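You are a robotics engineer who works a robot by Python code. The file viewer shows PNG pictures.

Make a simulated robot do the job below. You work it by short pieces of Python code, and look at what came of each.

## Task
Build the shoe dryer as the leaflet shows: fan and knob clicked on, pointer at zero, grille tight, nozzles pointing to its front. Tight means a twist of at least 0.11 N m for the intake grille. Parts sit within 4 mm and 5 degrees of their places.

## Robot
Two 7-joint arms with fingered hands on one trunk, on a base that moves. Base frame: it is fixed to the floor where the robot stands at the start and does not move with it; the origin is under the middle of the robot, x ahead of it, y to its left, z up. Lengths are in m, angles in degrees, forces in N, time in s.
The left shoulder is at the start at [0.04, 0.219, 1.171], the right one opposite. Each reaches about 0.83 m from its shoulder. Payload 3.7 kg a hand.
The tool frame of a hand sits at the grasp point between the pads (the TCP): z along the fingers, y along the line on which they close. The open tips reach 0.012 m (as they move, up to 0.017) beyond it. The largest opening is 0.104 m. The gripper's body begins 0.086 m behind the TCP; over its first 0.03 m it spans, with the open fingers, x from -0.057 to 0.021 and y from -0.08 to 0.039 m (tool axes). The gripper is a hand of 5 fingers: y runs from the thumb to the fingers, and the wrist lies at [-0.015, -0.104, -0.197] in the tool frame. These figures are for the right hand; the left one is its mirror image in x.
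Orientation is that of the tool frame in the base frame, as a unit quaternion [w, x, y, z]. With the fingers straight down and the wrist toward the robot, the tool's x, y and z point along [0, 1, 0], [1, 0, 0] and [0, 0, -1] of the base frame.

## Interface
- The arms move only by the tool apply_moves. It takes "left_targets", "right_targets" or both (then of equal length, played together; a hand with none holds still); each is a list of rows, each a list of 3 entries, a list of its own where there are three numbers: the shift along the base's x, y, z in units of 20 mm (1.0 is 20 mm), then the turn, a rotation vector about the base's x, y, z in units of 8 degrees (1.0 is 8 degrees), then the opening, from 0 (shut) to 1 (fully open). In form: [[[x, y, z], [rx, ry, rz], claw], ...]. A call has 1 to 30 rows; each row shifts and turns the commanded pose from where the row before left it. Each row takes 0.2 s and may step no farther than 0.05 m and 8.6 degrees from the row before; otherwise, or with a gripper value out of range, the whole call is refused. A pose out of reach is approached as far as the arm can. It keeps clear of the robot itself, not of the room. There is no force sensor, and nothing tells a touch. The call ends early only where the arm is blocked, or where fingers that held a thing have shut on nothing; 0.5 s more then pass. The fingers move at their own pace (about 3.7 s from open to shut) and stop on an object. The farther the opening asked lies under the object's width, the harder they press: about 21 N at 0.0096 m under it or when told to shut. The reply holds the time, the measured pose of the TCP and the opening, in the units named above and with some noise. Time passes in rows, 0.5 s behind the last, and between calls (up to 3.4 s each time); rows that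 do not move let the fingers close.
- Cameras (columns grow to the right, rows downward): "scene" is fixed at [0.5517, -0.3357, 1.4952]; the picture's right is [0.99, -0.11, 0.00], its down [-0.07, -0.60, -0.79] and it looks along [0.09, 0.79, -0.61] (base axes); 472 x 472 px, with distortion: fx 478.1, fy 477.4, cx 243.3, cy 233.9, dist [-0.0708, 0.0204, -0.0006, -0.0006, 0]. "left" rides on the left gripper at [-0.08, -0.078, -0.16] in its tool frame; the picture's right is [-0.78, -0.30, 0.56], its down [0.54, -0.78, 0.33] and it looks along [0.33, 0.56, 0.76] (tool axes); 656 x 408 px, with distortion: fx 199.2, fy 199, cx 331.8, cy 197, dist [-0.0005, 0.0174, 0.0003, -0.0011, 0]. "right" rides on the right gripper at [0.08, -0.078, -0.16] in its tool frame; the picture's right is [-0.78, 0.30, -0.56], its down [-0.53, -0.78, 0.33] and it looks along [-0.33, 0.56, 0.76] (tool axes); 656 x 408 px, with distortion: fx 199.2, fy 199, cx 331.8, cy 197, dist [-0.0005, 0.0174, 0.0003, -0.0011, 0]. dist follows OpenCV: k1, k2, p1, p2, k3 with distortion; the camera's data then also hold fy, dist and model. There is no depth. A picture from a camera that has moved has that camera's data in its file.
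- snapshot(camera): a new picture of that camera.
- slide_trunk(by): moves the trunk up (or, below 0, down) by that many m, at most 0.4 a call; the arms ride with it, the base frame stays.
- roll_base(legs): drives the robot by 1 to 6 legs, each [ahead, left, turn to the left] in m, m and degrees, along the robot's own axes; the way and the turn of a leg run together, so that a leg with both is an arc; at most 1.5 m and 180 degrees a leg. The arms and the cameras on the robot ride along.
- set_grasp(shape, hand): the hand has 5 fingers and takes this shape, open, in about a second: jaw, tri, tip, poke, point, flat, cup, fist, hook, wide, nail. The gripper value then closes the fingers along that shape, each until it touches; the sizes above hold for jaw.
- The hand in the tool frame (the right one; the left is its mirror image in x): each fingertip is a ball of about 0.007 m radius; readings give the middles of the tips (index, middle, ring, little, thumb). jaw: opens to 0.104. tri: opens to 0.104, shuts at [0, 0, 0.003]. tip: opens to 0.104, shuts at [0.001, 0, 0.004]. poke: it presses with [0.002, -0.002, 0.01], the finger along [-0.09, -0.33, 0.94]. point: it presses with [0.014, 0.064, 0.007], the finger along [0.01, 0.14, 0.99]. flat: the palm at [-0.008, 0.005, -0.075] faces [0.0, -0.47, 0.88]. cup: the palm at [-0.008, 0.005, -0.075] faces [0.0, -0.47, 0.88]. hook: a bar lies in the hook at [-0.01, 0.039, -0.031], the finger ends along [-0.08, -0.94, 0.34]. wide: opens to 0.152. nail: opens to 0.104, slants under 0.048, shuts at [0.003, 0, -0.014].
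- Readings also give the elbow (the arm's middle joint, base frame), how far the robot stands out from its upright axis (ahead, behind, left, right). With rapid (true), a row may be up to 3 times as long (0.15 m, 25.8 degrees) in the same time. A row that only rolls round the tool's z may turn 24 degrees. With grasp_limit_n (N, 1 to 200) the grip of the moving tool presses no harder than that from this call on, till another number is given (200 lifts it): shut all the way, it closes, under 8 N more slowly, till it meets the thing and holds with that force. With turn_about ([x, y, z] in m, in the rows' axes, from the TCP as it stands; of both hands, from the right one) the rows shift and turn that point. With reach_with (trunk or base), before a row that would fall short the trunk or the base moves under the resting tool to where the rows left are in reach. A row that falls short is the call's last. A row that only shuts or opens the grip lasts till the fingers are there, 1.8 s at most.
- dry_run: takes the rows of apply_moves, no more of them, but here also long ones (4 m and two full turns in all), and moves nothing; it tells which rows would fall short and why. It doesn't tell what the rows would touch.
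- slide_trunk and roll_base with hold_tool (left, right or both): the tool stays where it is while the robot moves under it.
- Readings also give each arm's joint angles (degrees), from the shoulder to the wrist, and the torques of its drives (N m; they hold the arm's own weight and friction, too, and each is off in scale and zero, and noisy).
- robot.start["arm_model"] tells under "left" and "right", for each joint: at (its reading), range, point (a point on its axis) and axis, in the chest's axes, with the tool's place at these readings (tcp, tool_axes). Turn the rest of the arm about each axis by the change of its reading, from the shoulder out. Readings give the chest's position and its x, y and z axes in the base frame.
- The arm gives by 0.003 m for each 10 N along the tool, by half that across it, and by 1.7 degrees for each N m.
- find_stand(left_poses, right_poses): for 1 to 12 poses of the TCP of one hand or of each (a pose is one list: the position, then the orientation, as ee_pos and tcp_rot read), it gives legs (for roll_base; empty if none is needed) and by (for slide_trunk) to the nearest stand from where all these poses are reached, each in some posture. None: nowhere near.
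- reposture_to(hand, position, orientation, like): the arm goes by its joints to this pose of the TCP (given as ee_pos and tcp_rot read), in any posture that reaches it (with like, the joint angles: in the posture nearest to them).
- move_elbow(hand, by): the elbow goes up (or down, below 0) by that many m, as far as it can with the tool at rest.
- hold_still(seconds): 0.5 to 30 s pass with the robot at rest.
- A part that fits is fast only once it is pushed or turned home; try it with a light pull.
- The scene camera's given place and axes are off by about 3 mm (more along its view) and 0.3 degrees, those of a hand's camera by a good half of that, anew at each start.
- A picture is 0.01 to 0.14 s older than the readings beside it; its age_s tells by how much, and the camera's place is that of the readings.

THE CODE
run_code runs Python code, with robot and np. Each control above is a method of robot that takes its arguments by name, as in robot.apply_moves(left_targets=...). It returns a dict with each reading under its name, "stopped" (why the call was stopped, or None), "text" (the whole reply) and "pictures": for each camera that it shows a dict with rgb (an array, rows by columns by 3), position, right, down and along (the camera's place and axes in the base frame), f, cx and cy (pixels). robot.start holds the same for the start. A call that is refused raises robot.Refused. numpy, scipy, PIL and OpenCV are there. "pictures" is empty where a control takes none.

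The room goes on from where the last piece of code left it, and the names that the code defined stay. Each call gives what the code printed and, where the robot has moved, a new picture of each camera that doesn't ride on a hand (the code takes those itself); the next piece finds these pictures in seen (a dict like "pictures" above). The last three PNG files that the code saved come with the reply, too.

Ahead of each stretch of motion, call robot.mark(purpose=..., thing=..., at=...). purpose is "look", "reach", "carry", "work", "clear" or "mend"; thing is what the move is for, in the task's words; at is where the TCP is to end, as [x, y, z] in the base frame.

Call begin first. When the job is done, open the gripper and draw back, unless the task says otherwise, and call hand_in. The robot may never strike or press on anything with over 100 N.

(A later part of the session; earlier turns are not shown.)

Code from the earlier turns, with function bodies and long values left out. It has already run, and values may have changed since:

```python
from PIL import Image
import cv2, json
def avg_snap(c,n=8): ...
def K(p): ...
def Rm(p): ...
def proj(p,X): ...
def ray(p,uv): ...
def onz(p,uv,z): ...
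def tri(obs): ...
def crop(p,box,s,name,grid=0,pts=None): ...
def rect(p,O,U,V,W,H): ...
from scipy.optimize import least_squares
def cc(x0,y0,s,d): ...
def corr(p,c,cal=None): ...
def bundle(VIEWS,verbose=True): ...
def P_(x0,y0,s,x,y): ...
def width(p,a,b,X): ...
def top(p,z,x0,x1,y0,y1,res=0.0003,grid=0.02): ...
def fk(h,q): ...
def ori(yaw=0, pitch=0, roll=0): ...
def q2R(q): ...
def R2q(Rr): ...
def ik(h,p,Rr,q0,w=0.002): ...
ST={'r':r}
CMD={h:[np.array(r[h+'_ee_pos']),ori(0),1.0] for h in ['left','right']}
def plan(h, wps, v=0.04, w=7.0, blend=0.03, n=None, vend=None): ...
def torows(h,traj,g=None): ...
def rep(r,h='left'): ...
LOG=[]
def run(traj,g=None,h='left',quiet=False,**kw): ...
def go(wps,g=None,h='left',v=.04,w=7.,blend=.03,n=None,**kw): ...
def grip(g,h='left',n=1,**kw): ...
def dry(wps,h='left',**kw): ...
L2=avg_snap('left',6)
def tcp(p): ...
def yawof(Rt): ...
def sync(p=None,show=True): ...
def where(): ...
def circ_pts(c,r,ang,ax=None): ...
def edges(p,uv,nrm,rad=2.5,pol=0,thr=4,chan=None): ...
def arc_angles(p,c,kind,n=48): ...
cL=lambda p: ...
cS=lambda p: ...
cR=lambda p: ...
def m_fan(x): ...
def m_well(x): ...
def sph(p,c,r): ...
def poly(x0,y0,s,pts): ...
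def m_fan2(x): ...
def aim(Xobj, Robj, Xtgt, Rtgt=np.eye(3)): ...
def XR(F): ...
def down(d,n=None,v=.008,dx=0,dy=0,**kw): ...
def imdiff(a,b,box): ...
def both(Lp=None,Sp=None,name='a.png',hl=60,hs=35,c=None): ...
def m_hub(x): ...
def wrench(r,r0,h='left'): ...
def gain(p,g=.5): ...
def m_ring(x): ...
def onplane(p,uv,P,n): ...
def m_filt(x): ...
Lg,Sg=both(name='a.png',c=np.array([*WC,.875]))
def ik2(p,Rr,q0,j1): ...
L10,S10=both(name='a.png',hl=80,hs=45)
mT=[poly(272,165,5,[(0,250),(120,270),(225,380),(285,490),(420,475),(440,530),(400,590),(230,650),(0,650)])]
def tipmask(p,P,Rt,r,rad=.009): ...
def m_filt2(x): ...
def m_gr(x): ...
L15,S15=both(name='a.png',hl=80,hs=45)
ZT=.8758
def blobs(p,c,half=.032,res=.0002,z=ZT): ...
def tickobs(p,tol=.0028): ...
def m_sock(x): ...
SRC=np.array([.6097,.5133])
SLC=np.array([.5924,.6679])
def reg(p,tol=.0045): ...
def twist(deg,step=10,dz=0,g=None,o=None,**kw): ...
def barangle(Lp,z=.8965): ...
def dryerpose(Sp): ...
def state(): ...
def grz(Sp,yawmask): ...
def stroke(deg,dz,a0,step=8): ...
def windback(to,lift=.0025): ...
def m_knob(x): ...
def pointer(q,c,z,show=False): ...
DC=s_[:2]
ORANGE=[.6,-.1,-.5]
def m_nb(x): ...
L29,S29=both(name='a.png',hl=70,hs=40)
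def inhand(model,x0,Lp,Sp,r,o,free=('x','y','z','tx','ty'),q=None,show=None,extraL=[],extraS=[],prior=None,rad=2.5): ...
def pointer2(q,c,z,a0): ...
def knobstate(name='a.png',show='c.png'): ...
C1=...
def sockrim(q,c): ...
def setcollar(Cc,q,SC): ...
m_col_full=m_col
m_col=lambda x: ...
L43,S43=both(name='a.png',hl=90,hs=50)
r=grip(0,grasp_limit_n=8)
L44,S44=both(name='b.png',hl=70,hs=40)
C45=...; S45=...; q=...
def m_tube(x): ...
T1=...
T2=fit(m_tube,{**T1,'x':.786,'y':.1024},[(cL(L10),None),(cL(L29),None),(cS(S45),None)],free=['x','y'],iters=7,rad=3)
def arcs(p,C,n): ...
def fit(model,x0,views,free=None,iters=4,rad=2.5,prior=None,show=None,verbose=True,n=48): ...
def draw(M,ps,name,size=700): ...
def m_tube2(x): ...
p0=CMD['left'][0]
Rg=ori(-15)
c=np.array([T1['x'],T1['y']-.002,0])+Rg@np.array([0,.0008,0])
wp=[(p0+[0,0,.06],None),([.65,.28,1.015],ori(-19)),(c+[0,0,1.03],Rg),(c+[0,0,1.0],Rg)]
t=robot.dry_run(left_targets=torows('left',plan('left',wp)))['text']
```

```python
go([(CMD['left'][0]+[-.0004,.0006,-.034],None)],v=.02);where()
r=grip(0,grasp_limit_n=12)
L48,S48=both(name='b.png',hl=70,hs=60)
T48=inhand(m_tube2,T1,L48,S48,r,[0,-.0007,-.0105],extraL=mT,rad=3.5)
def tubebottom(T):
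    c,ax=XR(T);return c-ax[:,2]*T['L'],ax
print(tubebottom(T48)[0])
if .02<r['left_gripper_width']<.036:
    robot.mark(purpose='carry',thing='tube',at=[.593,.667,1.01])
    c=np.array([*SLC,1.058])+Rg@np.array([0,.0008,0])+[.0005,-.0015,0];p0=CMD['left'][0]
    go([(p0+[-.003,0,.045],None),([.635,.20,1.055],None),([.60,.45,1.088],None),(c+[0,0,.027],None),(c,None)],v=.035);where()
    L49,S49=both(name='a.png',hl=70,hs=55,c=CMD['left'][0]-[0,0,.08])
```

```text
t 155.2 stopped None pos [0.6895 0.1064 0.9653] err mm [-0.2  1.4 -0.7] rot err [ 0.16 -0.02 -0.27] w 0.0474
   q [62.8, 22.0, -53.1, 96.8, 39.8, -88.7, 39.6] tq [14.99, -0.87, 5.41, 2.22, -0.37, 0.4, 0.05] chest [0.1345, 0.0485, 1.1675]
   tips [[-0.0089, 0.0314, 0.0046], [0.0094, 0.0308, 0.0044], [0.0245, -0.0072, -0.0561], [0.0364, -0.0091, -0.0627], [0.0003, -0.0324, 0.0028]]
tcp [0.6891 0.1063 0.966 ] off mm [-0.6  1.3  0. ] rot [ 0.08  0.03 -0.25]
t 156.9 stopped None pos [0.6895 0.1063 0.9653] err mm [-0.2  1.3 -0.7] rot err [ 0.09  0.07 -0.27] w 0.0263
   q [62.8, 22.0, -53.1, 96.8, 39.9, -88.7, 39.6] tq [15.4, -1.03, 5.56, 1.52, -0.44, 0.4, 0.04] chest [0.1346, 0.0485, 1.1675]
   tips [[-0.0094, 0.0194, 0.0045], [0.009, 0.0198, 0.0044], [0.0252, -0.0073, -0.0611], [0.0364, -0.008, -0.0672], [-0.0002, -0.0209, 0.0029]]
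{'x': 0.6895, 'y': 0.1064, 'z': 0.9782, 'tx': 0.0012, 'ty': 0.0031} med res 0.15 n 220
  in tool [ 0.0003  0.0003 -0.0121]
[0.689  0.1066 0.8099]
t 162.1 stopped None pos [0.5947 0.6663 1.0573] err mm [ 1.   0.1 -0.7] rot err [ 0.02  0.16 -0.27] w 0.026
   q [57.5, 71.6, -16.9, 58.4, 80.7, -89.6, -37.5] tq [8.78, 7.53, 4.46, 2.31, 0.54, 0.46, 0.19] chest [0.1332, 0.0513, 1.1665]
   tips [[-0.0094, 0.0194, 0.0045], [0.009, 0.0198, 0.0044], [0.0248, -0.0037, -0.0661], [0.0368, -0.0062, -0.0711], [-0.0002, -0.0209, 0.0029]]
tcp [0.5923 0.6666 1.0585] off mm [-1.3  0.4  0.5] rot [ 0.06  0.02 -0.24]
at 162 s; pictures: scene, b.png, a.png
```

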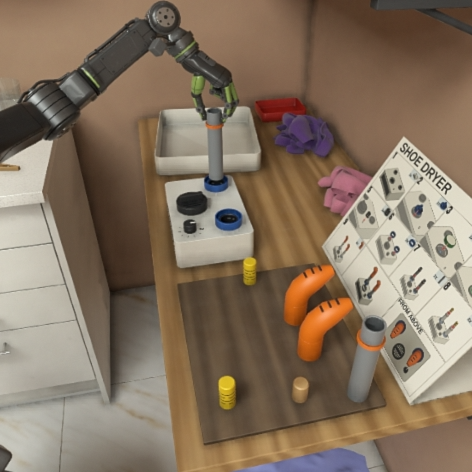

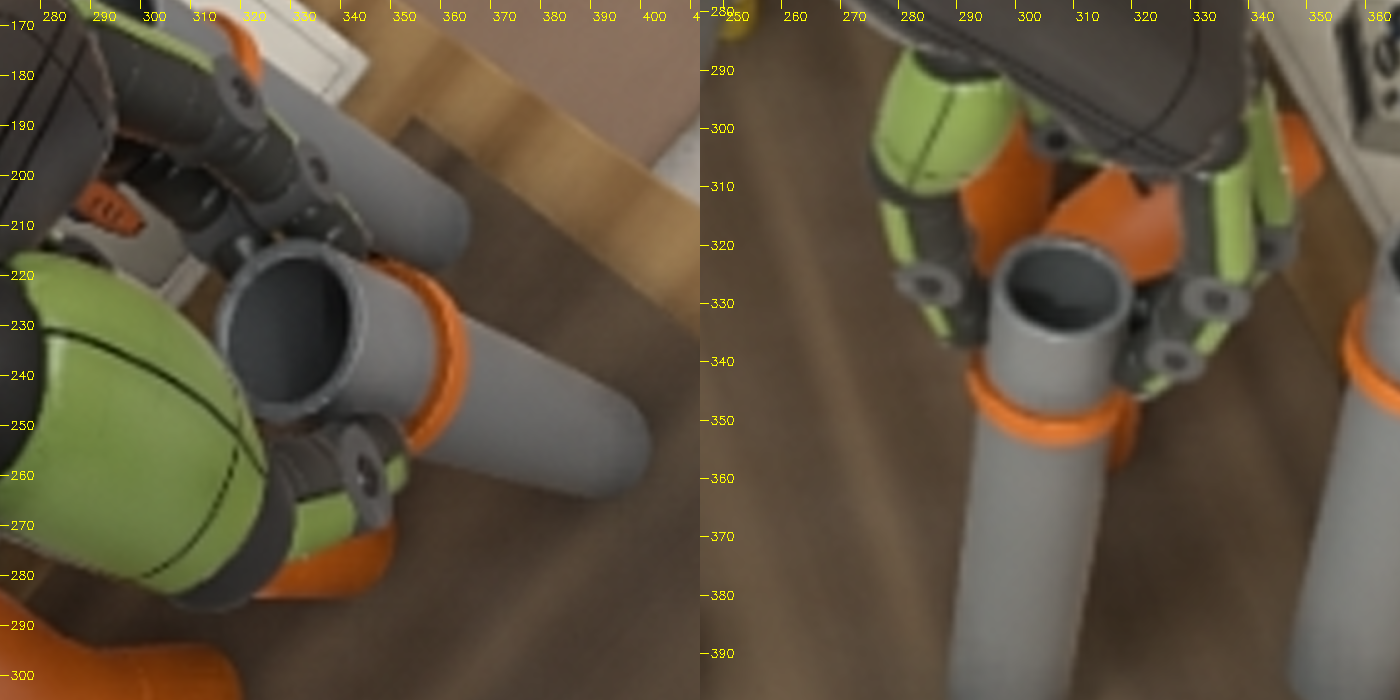

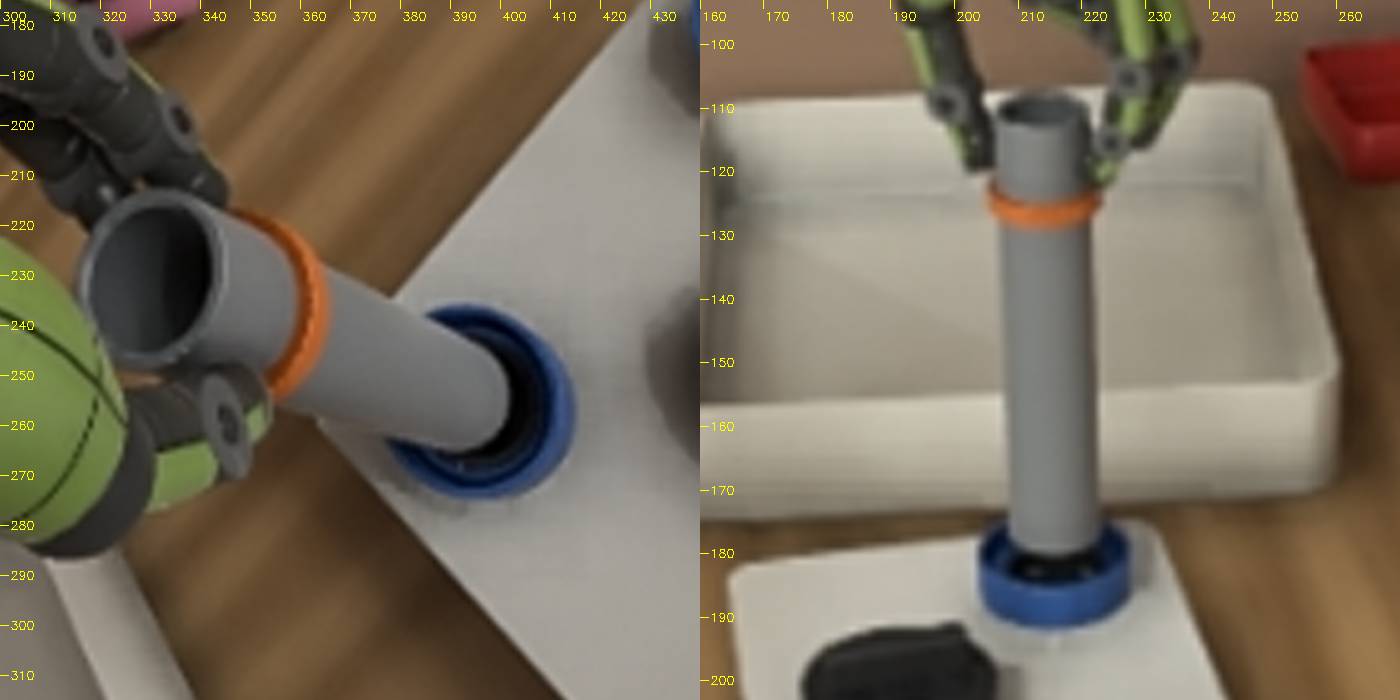

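```python
q=reg(L49)
T49=inhand(m_tube2,T1,L49,S49,ST['r'],[0,0,-.012],q=q,extraL=mT,rad=3,show='c.png');print(tubebottom(T49)[0])
fit(lambda x:m_col(x)[1:],{**C1,'x':.592,'y':.6673,'z':ZT},[(q,None)],free=['x','y'])
fit(m_col,{**C1,'x':.6091,'y':.5127,'z':ZT},[(q,None)],free=['x','y'])
fit(m_col,{**C1,'x':.6091,'y':.5127,'z':ZT},[(cS(S49),None)],free=['x','y'])
a=np.linspace(0,6.28,24)
Image.fromarray(np.hstack([crop(S49,(275,360,325,410),12,None,10,pts=np.vstack([proj(cS(S49),circ_pts([T1['x'],T1['y'],z],.0125,a)) for z in [.8098,.8398]])),crop(gain(L49,.6),(370,230,420,280),12,None,10,pts=np.vstack([proj(q,circ_pts([*SLC,.8853],r_,a)) for r_ in [.0205,.0177]]))])).save('a.png')
```

```text
reg 7 [-1.4 -0.9]
{'x': 0.5938, 'y': 0.6674, 'z': 1.0703, 'tx': 0.0055, 'ty': 0.0047} med res 0.14 n 216
  in tool [-0.0001  0.0002 -0.0118]
[0.593  0.6683 0.902 ]
{'x': 0.5934, 'y': 0.6683} med res 0.14 n 21
{'x': 0.6098, 'y': 0.512} med res 0.12 n 40
{'x': 0.6091, 'y': 0.5124} med res 0.24 n 44
at 162 s; pictures: c.png, a.png
```

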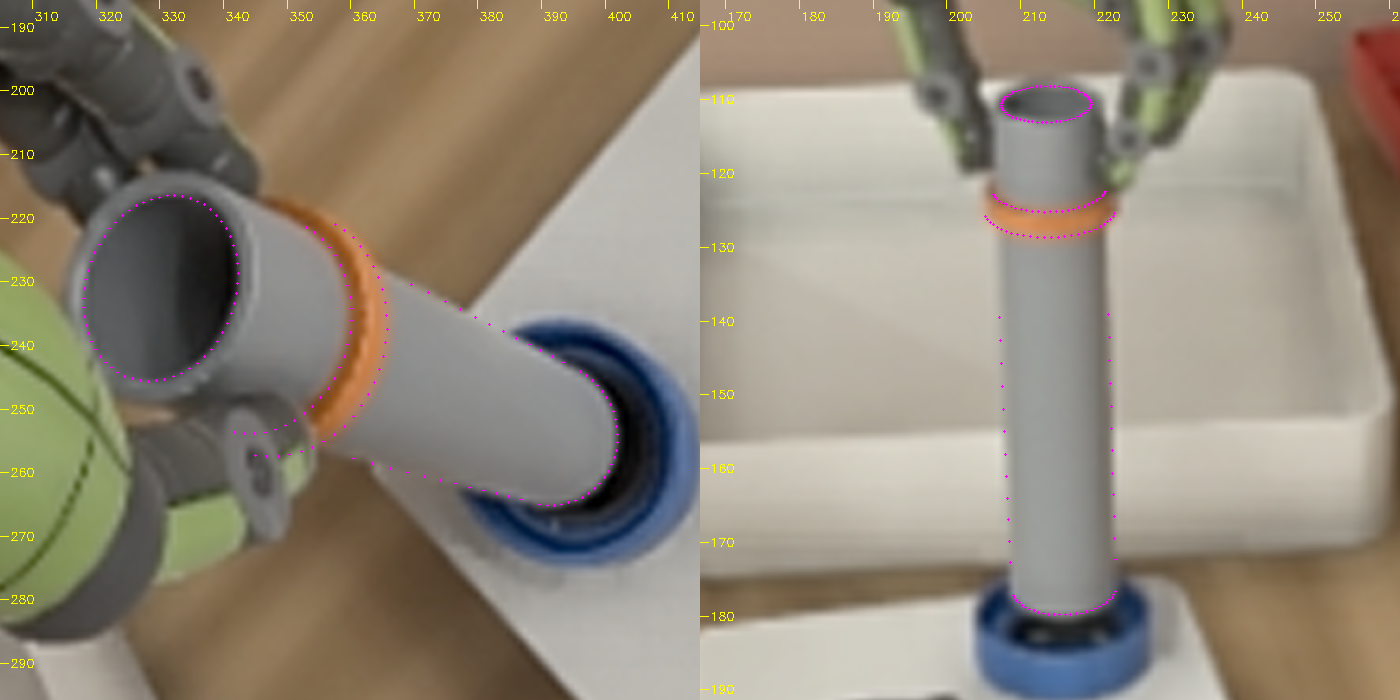

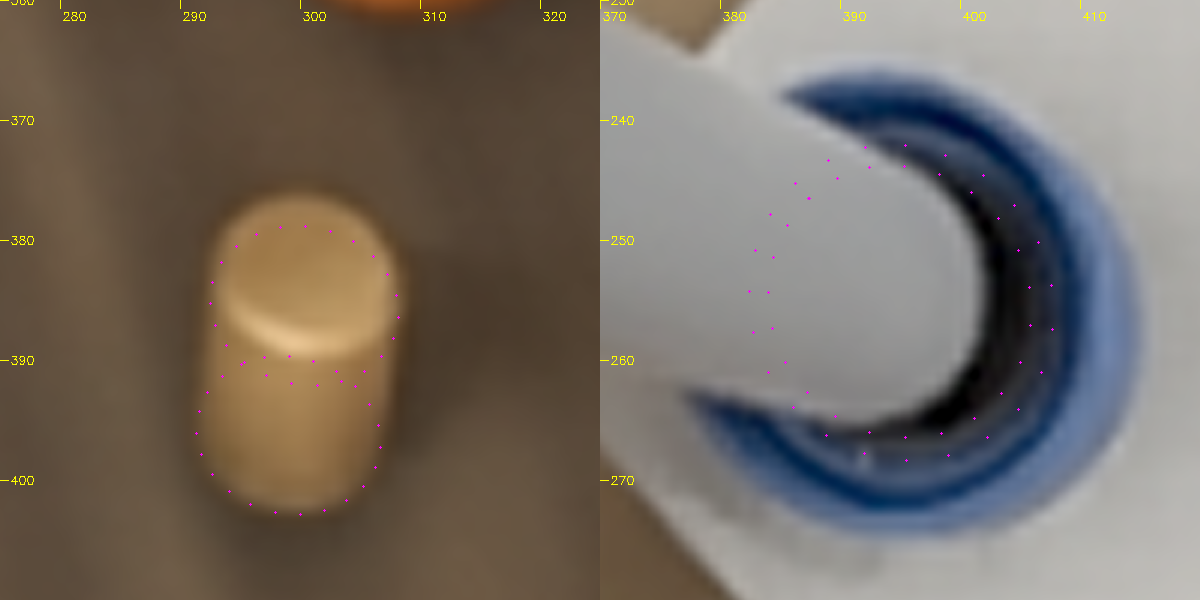

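```python
r0=ST['r']
def tubestate(show=None):
    Lp=avg_snap('left',2);Sp=avg_snap('scene',3)
    T=inhand(lambda x:m_tube(x)[:3]+m_tube2(x)[4:10],T1,Lp,Sp,ST['r'],[0,0,-.012],q=reg(Lp),extraL=mT,rad=3,show=show);print('   bottom',tubebottom(T)[0]);return T,Lp,Sp
for d,n in [(.024,4),(.026,4),(.016,3),(.006,2),(.006,2)]:
    r=down(d,n=n);P,_=where();f=wrench(r,r0);print(f)
    T50,L50,S50=tubestate()
    if r['stopped'] or P[2]-CMD['left'][0][2]>.003 or f[2]<-5: break
both(L50,S50,hl=70,hs=55,c=CMD['left'][0]-[0,0,.06]);
```

```text
t 163.2 stopped None pos [0.594  0.6669 1.0338] err mm [ 0.3  0.7 -0.2] rot err [-0.07  0.09 -0.27] w 0.026
   q [52.8, 73.3, -18.5, 59.5, 84.8, -85.0, -37.7] tq [8.14, 9.12, 5.26, 2.08, 0.67, 0.46, 0.19] chest [0.1336, 0.05, 1.1661]
   tips [[-0.0094, 0.0194, 0.0045], [0.009, 0.0198, 0.0044], [0.0248, -0.0037, -0.0661], [0.0368, -0.0062, -0.0711], [-0.0002, -0.0209, 0.0029]]
tcp [0.5943 0.6662 1.0345] off mm [0.7 0.  0.5] rot [ 0.06  0.04 -0.2 ]
[-1.1  0.2  1.8]
reg 7 [-0.4 -0.4]
{'x': 0.5939, 'y': 0.6655, 'z': 1.0485, 'tx': 0.02, 'ty': -0.006} med res 0.19 n 147
  in tool [-0.0013 -0.0005 -0.014 ]
   bottom [0.5949 0.6689 0.8803]
t 164.3 stopped None pos [0.5948 0.6662 1.0071] err mm [ 1.1  0.  -0.9] rot err [-0.07  0.09 -0.27] w 0.026
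   q [45.8, 74.3, -17.0, 60.5, 87.8, -80.5, -38.6] tq [8.6, 10.22, 5.78, 1.43, 0.54, 0.38, 0.02] chest [0.1336, 0.0501, 1.1663]
   tips [[-0.0094, 0.0194, 0.0045], [0.009, 0.0198, 0.0044], [0.0248, -0.0037, -0.0661], [0.0368, -0.0062, -0.0711], [-0.0002, -0.0209, 0.0029]]
tcp [0.592  0.6683 1.0075] off mm [-1.6  2.1 -0.5] rot [ 0.07  0.03 -0.17]
[-2.5  1.2  3.3]
reg 7 [-1.7  0.6]
{'x': 0.5927, 'y': 0.6664, 'z': 1.0219, 'tx': 0.019, 'ty': -0.0077} med res 0.23 n 147
  in tool [-0.0015 -0.0007 -0.0144]
   bottom [0.594  0.6696 0.8537]
t 165.3 stopped None pos [0.5938 0.6667 0.9916] err mm [ 0.1  0.5 -0.4] rot err [-0.07  0.09 -0.27] w 0.0257
   q [41.9, 74.6, -16.2, 61.0, 89.4, -77.9, -39.1] tq [8.27, 11.45, 5.61, 1.99, 0.61, 0.55, 0.13] chest [0.1336, 0.05, 1.1663]
   tips [[-0.0098, 0.0207, 0.0046], [0.0087, 0.02, 0.0031], [0.0248, -0.0037, -0.0661], [0.0368, -0.0062, -0.0711], [-0.0002, -0.0209, 0.0029]]
tcp [0.5928 0.6674 0.9927] off mm [-0.9  1.2  0.7] rot [ 0.05 -0.07 -0.17]
[-2.4  1.4  4.4]
reg 7 [-0.5 -0.2]
{'x': 0.5928, 'y': 0.6669, 'z': 1.0057, 'tx': 0.0075, 'ty': -0.0066} med res 0.14 n 152
  in tool [-0.0008 -0.0003 -0.0131]
   bottom [0.5939 0.6682 0.8374]
t 166.0 stopped None pos [0.5914 0.6668 0.9893] err mm [-2.3  0.6  3.3] rot err [ 0.23 -0.11 -0.27] w 0.0264
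   q [40.8, 74.8, -15.8, 61.3, 89.9, -77.2, -39.1] tq [4.73, 9.76, 2.78, 1.05, 0.17, -0.21, 0.08] chest [0.1335, 0.0489, 1.1666]
   tips [[-0.0098, 0.0207, 0.0046], [0.0089, 0.0183, 0.0026], [0.0248, -0.0037, -0.0661], [0.0368, -0.0062, -0.0711], [-0.0002, -0.0209, 0.0029]]
tcp [0.5914 0.6674 0.991 ] off mm [-2.2  1.2  5. ] rot [ 0.09 -0.23 -0.14]
[-3.5  0.8 -2.8]
reg 7 [-1.4  0.4]
{'x': 0.5919, 'y': 0.6661, 'z': 1.0055, 'tx': 0.0114, 'ty': -0.0133} med res 0.16 n 153
  in tool [-0.001  -0.0006 -0.0145]
   bottom [0.5941 0.6681 0.8373]
at 166 s; pictures: scene, a.png
```

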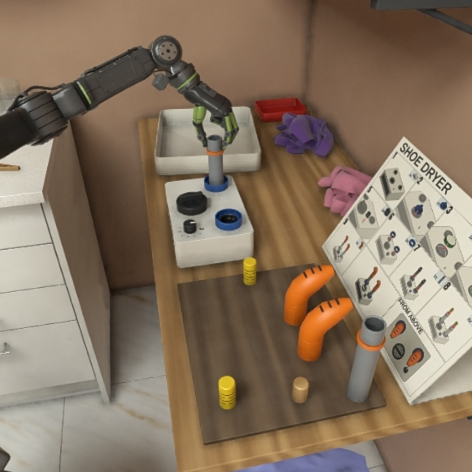

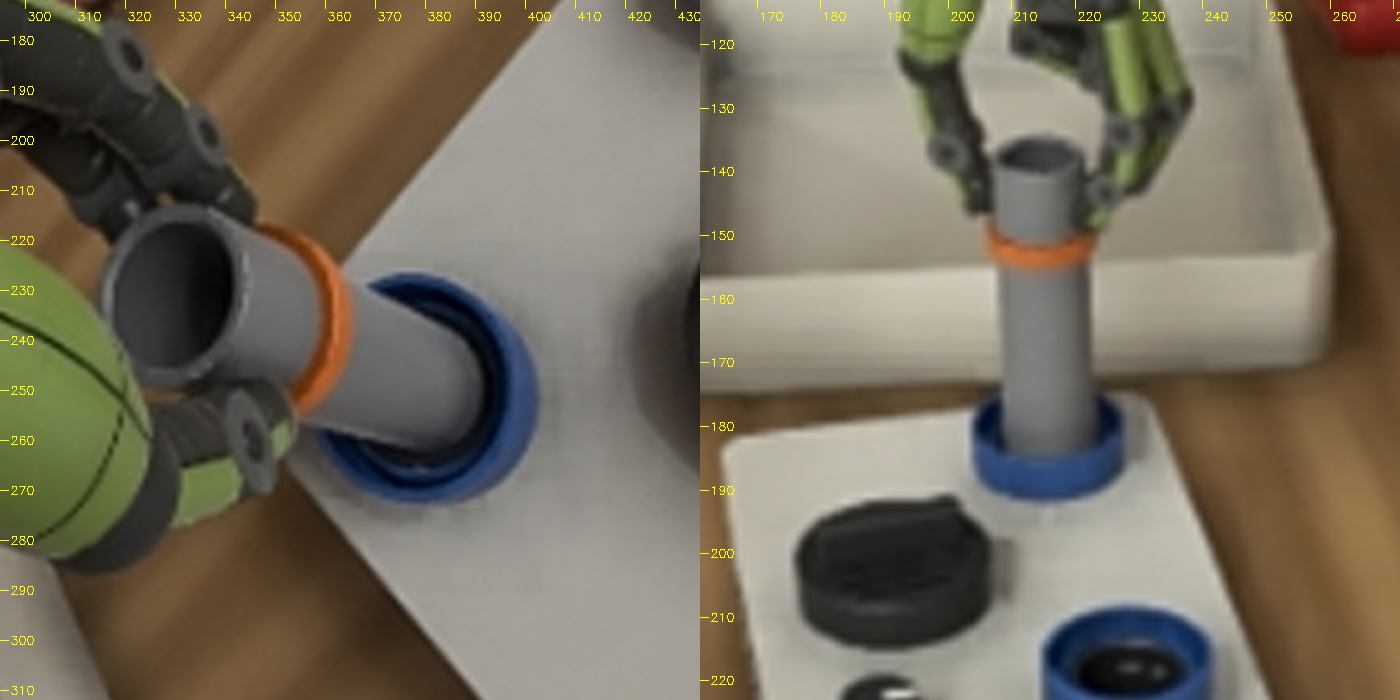

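```python
r1=LOG[-2][1]
r=down(.0055,n=2,dx=.0005,dy=.0005);where();print(wrench(r,r1));T51,_,_=tubestate()
robot.mark(purpose='clear',thing='tube',at=[.594,.667,1.04])
p0,R_=CMD['left'][:2];p0=p0+[0,0,.0095]
run([(p0-[0,0,.003],R_),(p0,R_),(p0,R_)],g=[0,0,.47])
T52,_,_=tubestate()
robot.mark(purpose='reach',thing='tube',at=[.786,.1015,.967])
Rg=ori(-22);c=np.array([T2['x'],T2['y']-.0012,0])
wp=[(p0+[0,0,.06],None),([.72,.27,1.05],ori(-20)),(c+[0,0,1.035],Rg),(c+[0,0,1.0],Rg)]
t=robot.dry_run(left_targets=torows('left',plan('left',wp)))['text'];print(t)
if t.startswith('every'):
    go(wp);P,Rt=where()
    L53,S53=both(name='a.png',hl=70,hs=50)
    T53=fit(m_tube2,T2,[(cL(L53),mT+tipmask(cL(L53),P,Rt,ST['r']))],free=['x','y','z'],rad=3,show='c.png',prior=dict(z=.001))
    print('rel',XR(T53)[0]-P)
```

```text
t 166.5 stopped None pos [0.5936 0.6664 0.9893] err mm [-0.6 -0.3  8.8] rot err [ 0.26 -0.52 -0.11] w 0.0269
   q [40.4, 74.8, -15.6, 61.3, 90.0, -76.6, -39.3] tq [1.98, 7.28, 0.94, 0.14, -0.06, -0.7, -0.02] chest [0.133, 0.0486, 1.1647]
   tips [[-0.0104, 0.0193, 0.0032], [0.0089, 0.0183, 0.0026], [0.0248, -0.0037, -0.0661], [0.0368, -0.0062, -0.0711], [-0.0002, -0.0209, 0.0029]]
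tcp [0.5921 0.6668 0.9901] off mm [-2.1  0.1  9.6] rot [ 0.25 -0.61 -0.04]
[ -0.6  -1.4 -13.4]
reg 7 [-0.8  0.3]
{'x': 0.5915, 'y': 0.6658, 'z': 1.0056, 'tx': 0.0139, 'ty': -0.0183} med res 0.21 n 149
  in tool [-0.0009 -0.001  -0.0155]
   bottom [0.5946 0.6682 0.8374]
t 168.4 stopped None pos [0.5935 0.6667 0.9895] err mm [-0.7  0.  -0.5] rot err [ 0.18  0.14 -0.37] w 0.0487
   q [41.6, 74.5, -16.0, 61.1, 89.3, -77.8, -39.0] tq [8.46, 11.79, 5.3, 1.5, 0.54, 0.32, 0.1] chest [0.1335, 0.0508, 1.1665]
   tips [[-0.0094, 0.0312, 0.0044], [0.0091, 0.0319, 0.0034], [0.0244, -0.0064, -0.0561], [0.0368, -0.0081, -0.0635], [-0.0006, -0.0332, 0.0032]]
reg 7 [-1.6 -0.1]
{'x': 0.5921, 'y': 0.6662, 'z': 1.0056, 'tx': 0.0116, 'ty': -0.0144} med res 0.23 n 194
  in tool [-0.0011 -0.0019 -0.0148]
   bottom [0.5945 0.6681 0.8373]
every row is in reach
left fingertips at the last pose, as now bent (base frame): [[0.81, 0.081, 0.995], [0.818, 0.097, 0.995], [0.789, 0.126, 1.055], [0.792, 0.138, 1.062], [0.755, 0.113, 0.996]]
t 173.6 stopped None pos [0.7852 0.1002 1.0008] err mm [-0.3 -0.1  0.8] rot err [-0.09 -0.06  0.08] w 0.0487
   q [72.3, 11.7, -48.0, 66.4, 44.6, -79.4, 17.0] tq [17.45, -1.25, 4.7, 2.63, -0.12, 0.53, 0.04] chest [0.1349, 0.0489, 1.1683]
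   tips [[-0.0094, 0.0312, 0.0044], [0.0091, 0.0319, 0.0034], [0.0252, -0.0069, -0.0553], [0.0356, -0.0087, -0.0609], [-0.0006, -0.0332, 0.0032]]
tcp [0.7848 0.1006 1.0012] off mm [-0.8  0.3  1.2] rot [-0.03 -0.06  0.11]
{'x': 0.7843, 'y': 0.1017, 'z': 0.9784} med res 0.22 n 131
rel [-0.0005  0.0012 -0.0228]
at 174 s; pictures: scene, a.png, c.png
```

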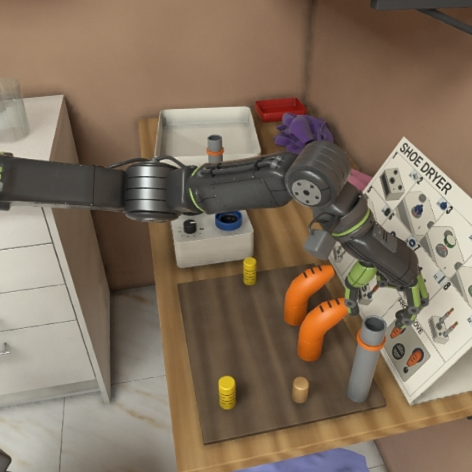

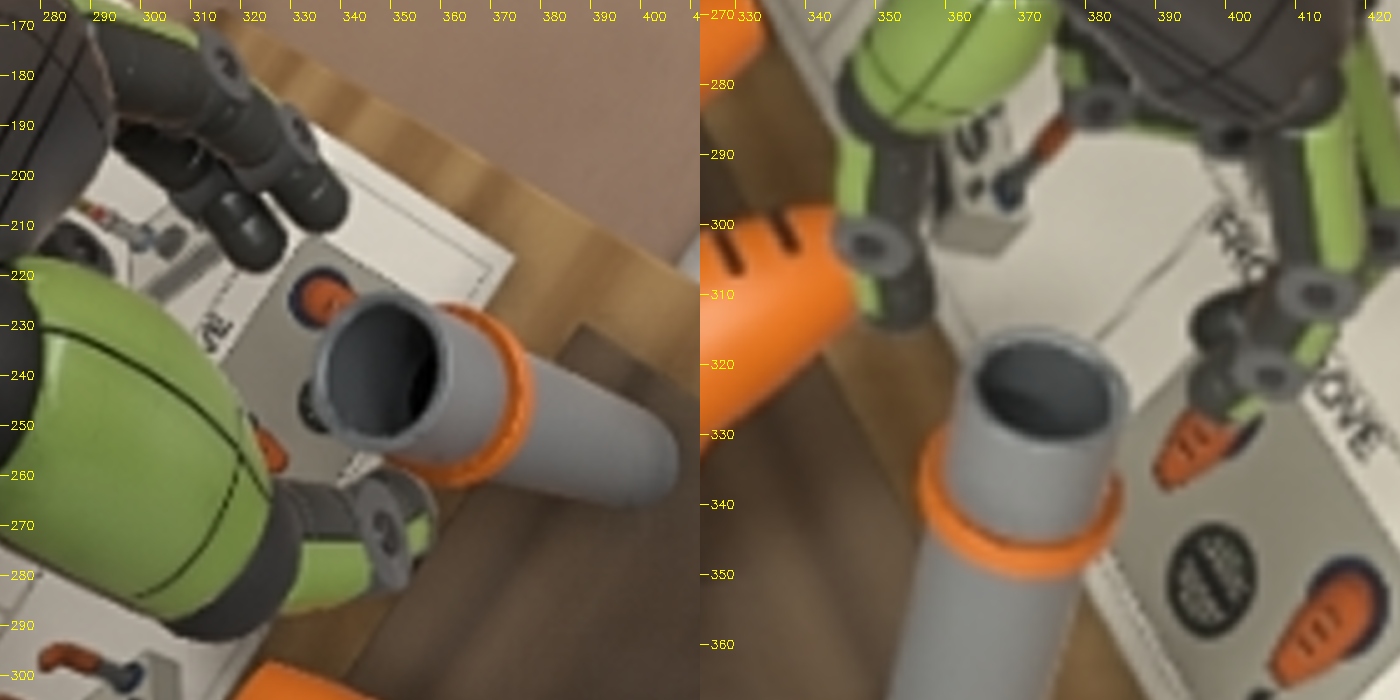

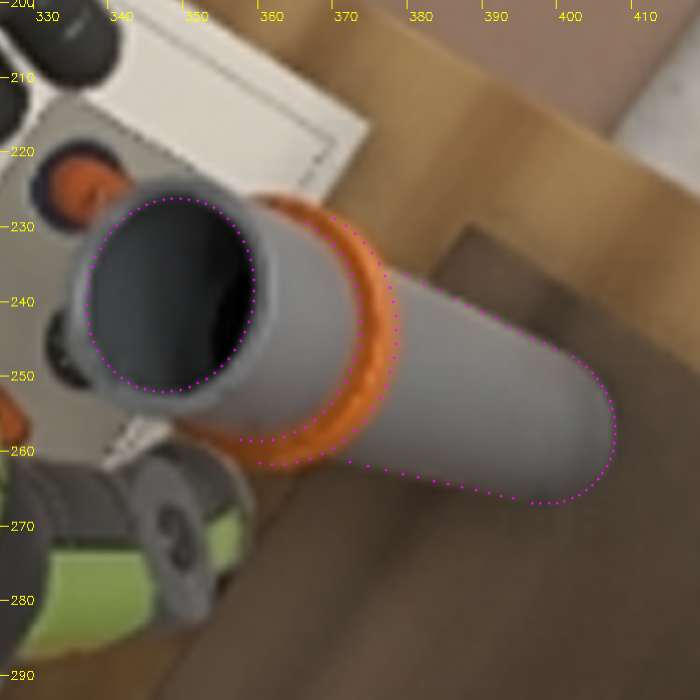

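```python
go([(CMD['left'][0]+[-.0003,.001,-.034],None)],v=.02);where()
r=grip(0,grasp_limit_n=12)
L54,S54=both(name='b.png',hl=70,hs=60)
if .02<r['left_gripper_width']<.036:
    robot.mark(purpose='carry',thing='tube',at=[.610,.512,.99])
    c=np.array([*SRC,1.055])+[0,-.0015,0];p0=CMD['left'][0]
    go([(p0+[0,0,.078],None),([.66,.145,1.06],None),([.62,.36,1.082],None),(c+[0,0,.027],None),(c,None)],v=.035);where()
    L55,S55=both(name='a.png',hl=70,hs=55,c=CMD['left'][0]-[0,0,.08])
    q=reg(L55)
    T55=inhand(m_tube2,T1,L55,S55,ST['r'],[0,0,-.012],q=q,extraL=mT,rad=3,show='c.png');print(tubebottom(T55)[0])
    fit(lambda x:m_col(x)[1:],{**C1,'x':.6091,'y':.5127,'z':ZT},[(q,None)],free=['x','y'])
```

```text
t 174.8 stopped None pos [0.7858 0.1031 0.9654] err mm [ 0.6  1.8 -0.6] rot err [-0.06  0.09  0.08] w 0.0487
   q [68.6, 12.3, -48.7, 67.0, 43.0, -76.3, 17.1] tq [17.38, -1.69, 4.48, 2.46, -0.1, 0.51, 0.05] chest [0.1349, 0.0488, 1.1683]
   tips [[-0.0094, 0.0312, 0.0044], [0.0091, 0.0319, 0.0034], [0.0252, -0.0069, -0.0553], [0.0356, -0.0087, -0.0609], [-0.0006, -0.0332, 0.0032]]
tcp [0.785  0.1015 0.9673] off mm [-0.2  0.2  1.3] rot [-0.16 -0.15  0.14]
t 176.5 stopped None pos [0.7861 0.1032 0.9651] err mm [ 0.9  1.9 -0.9] rot err [-0.09 -0.06  0.08] w 0.0276
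   q [68.6, 12.3, -48.7, 66.9, 43.0, -76.2, 17.0] tq [17.76, -1.09, 4.48, 3.22, -0.09, 0.43, 0.12] chest [0.135, 0.0489, 1.1683]
   tips [[-0.0091, 0.0212, 0.0038], [0.0081, 0.0203, 0.0036], [0.0249, -0.0068, -0.0611], [0.0359, -0.007, -0.0666], [0.0001, -0.0213, 0.0033]]
t 181.5 stopped None pos [0.6101 0.5132 1.0527] err mm [ 0.4  1.4 -2.3] rot err [-0.06  0.09 -0.33] w 0.0275
   q [45.1, 69.8, -13.1, 88.8, 83.3, -86.8, -15.5] tq [9.74, 8.34, 5.99, 1.35, 0.16, 0.46, 0.09] chest [0.1334, 0.0504, 1.1671]
   tips [[-0.0093, 0.0202, 0.0035], [0.0093, 0.0187, 0.0041], [0.0254, -0.0036, -0.0666], [0.0376, -0.0063, -0.0704], [0.0001, -0.0213, 0.0033]]
tcp [0.61   0.5128 1.0545] off mm [ 0.3  1.  -0.5] rot [-0.1   0.03 -0.36]
reg 10 [ 0.3 -1.6]
{'x': 0.6088, 'y': 0.5137, 'z': 1.0661, 'tx': 0.0063, 'ty': -0.003} med res 0.14 n 205
  in tool [-0.001  -0.0006 -0.0117]
[0.6093 0.5147 0.8979]
{'x': 0.6104, 'y': 0.5123} med res 0.23 n 21
at 182 s; pictures: scene, b.png, a.png, c.png
```

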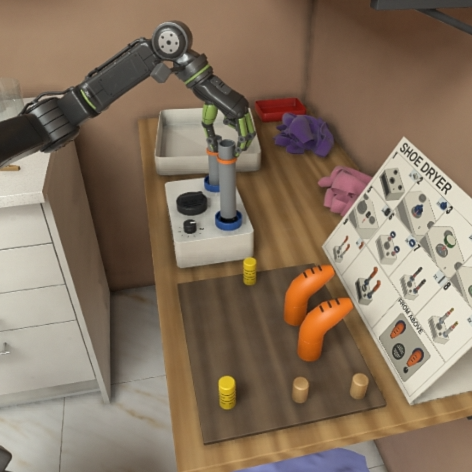

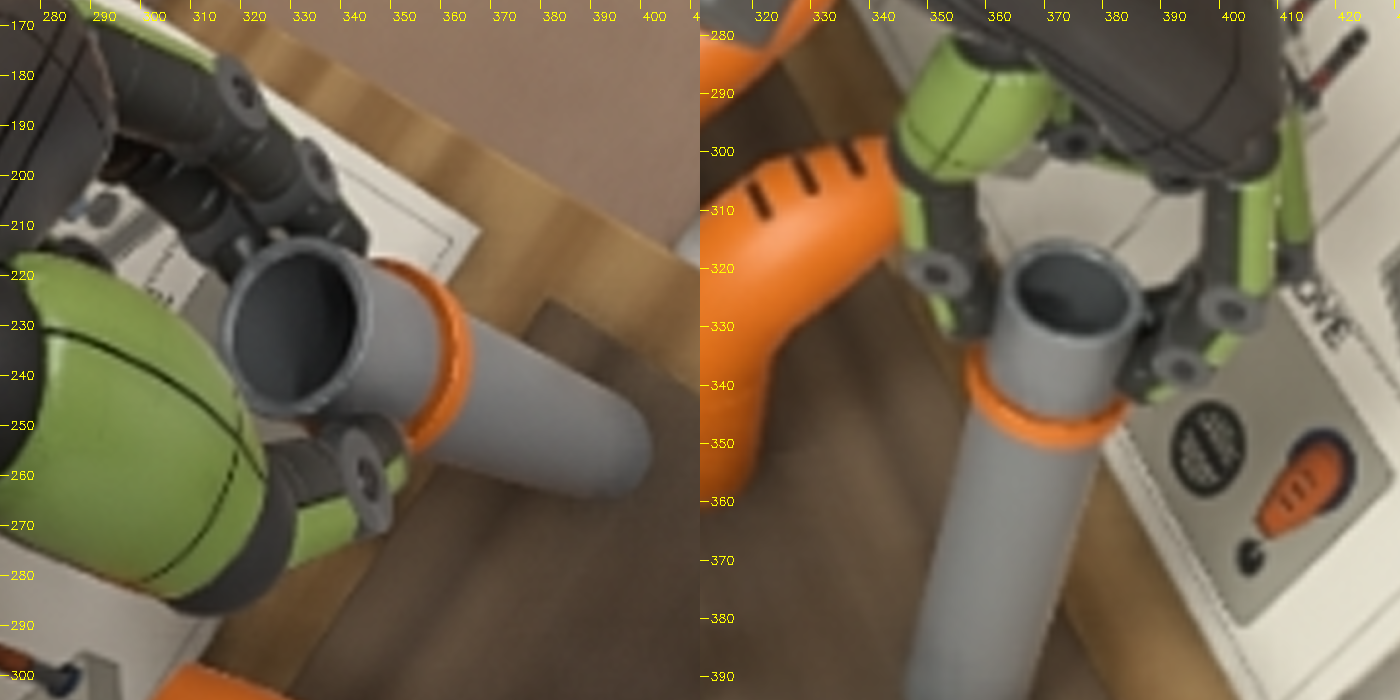

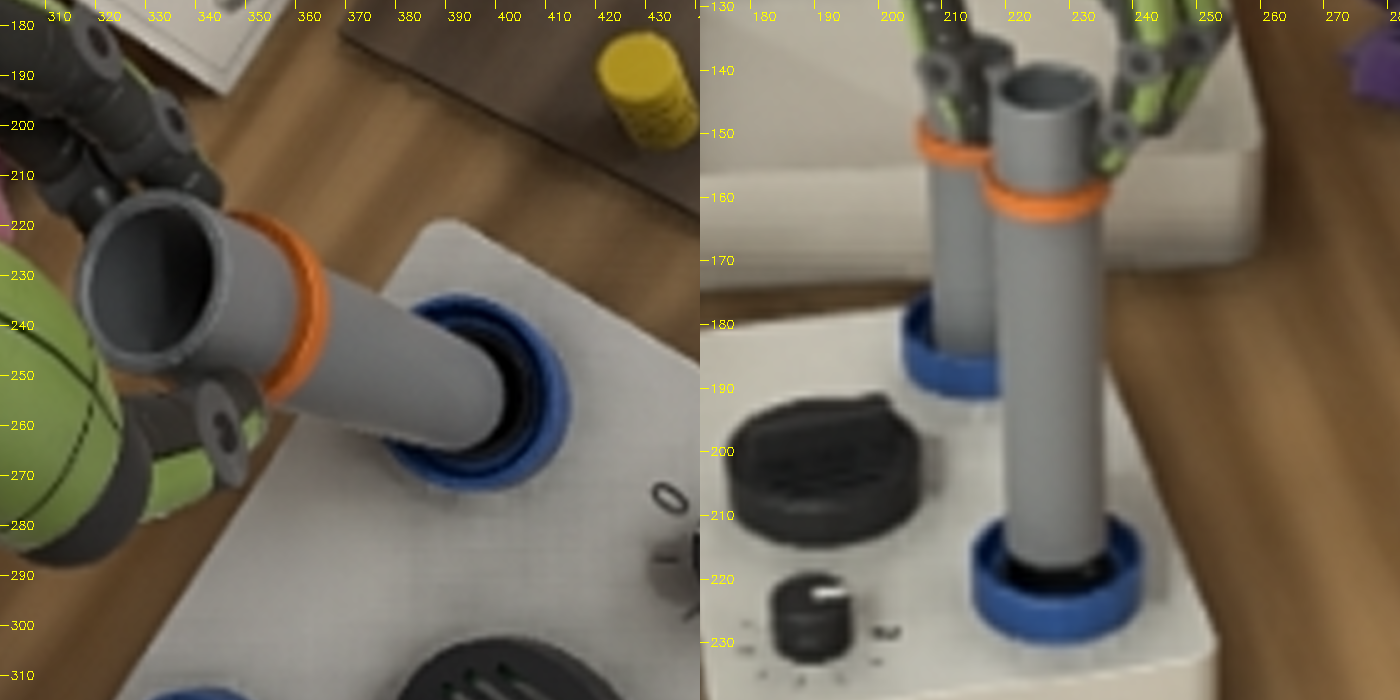

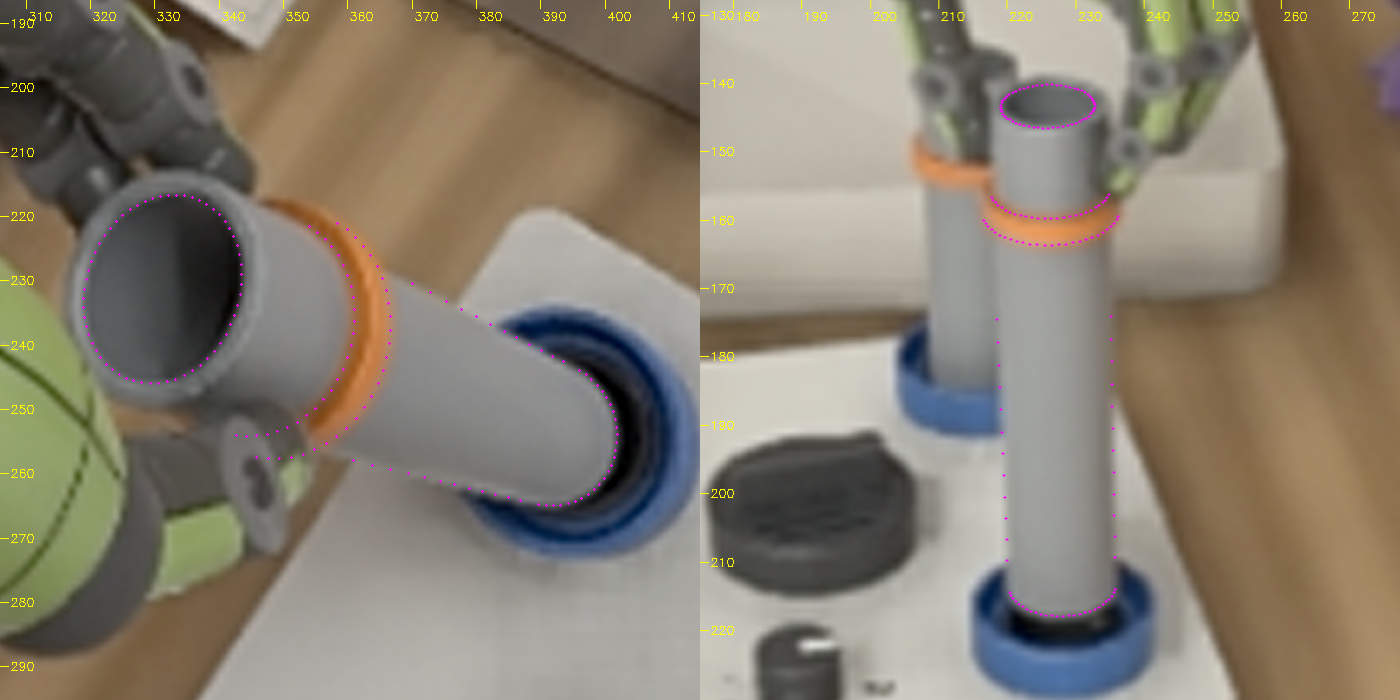

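```python
p0=CMD['left'][0]+[.0007,-.0015,0];R_=CMD['left'][1];r0=ST['r']
r=run([(p0-[0,0,k],R_) for k in [.003,.008,.013,.019]]);P,_=where();f=wrench(r,r0);print(f)
if P[2]-CMD['left'][0][2]<.0025 and f[2]>-4:
    r1=r;p0=CMD['left'][0]+[.0003,.0006,0]
    r=run([(p0-[0,0,k],R_) for k in [.005,.014,.024,.033,.040,.045,.049]]);P,_=where();print(wrench(r,r1))
T56,L56,S56=tubestate()
both(L56,S56,hl=70,hs=55,c=CMD['left'][0]-[0,0,.06])
YEL=[.35,.35,-.7]
def m_cart(x):
    c,ax=XR(x);e=ax[:,2]
    return [dict(c=c+e*x['h'],r=x['r'],kind='far',chan=YEL,pol=-1,ax=ax),dict(c=c,r=x['r'],kind='near',chan=YEL,pol=-1,ax=ax)]+[dict(c=c+e*d,r=x['r'],kind='sil',chan=YEL,pol=-1,ax=ax) for d in np.arange(.003,.052,.003)]
Y1=fit(m_cart,dict(x=.6415,y=.390,z=.8098,h=.054,r=.0127),[(cL(L15),None),(cL(L29),None),(cS(S56),None),(cL(Lg),None),(reg(L56),None)],free=['x','y','h','r'],rad=4,iters=6)
Y2=fit(m_cart,{**Y1,'x':.5717,'y':.1088},[(cL(L29),None),(cL(L2),None),(cS(S56),None),(cL(L43),None)],free=['x','y'],rad=4,iters=6)
draw(m_cart(Y1),[cL(L29),cS(S56)],'b.png')
```

```text
t 182.8 stopped None pos [0.6104 0.5106 1.0332] err mm [ 0.   0.3 -2.8] rot err [-0.06  0.09 -0.33] w 0.0275
   q [40.6, 70.4, -12.2, 90.0, 83.6, -83.5, -15.4] tq [9.35, 9.63, 6.49, 0.71, 0.32, 0.55, 0.13] chest [0.1334, 0.0505, 1.1671]
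   tips [[-0.0093, 0.0202, 0.0035], [0.0093, 0.0187, 0.0041], [0.0254, -0.0036, -0.0666], [0.0376, -0.0063, -0.0704], [0.0001, -0.0213, 0.0033]]
tcp [0.6097 0.5109 1.0347] off mm [-0.7  0.6 -1.3] rot [-0.06  0.14 -0.34]
[-0.5  0.1  1.3]
t 184.7 stopped None pos [0.6112 0.5115 0.9891] err mm [0.5 0.6 2.1] rot err [ 0.13 -0.19 -0.27] w 0.0281
   q [30.5, 71.3, -9.9, 91.1, 84.0, -75.8, -17.1] tq [6.12, 9.26, 3.93, 0.0, 0.12, -0.17, 0.02] chest [0.1325, 0.0488, 1.1674]
   tips [[-0.008, 0.0208, 0.0043], [0.0094, 0.0194, 0.0027], [0.0254, -0.0036, -0.0666], [0.0376, -0.0063, -0.0704], [0.0001, -0.0213, 0.0033]]
tcp [0.6098 0.5116 0.9905] off mm [-0.9  0.7  3.5] rot [ 0.02 -0.23 -0.32]
[-0.9  0.2 -6. ]
reg 9 [-0.4 -0.7]
{'x': 0.6087, 'y': 0.5117, 'z': 1.0044, 'tx': 0.0083, 'ty': -0.0104} med res 0.14 n 147
  in tool [-0.0011 -0.0011 -0.0139]
   bottom [0.6104 0.5131 0.8362]
reg 9 [-0.4 -0.7]
{'x': 0.6415, 'y': 0.3908, 'h': 0.0545, 'r': 0.0124} med res 0.27 n 326
{'x': 0.5717, 'y': 0.1099} med res 0.36 n 298
at 185 s; pictures: scene, a.png, b.png
```

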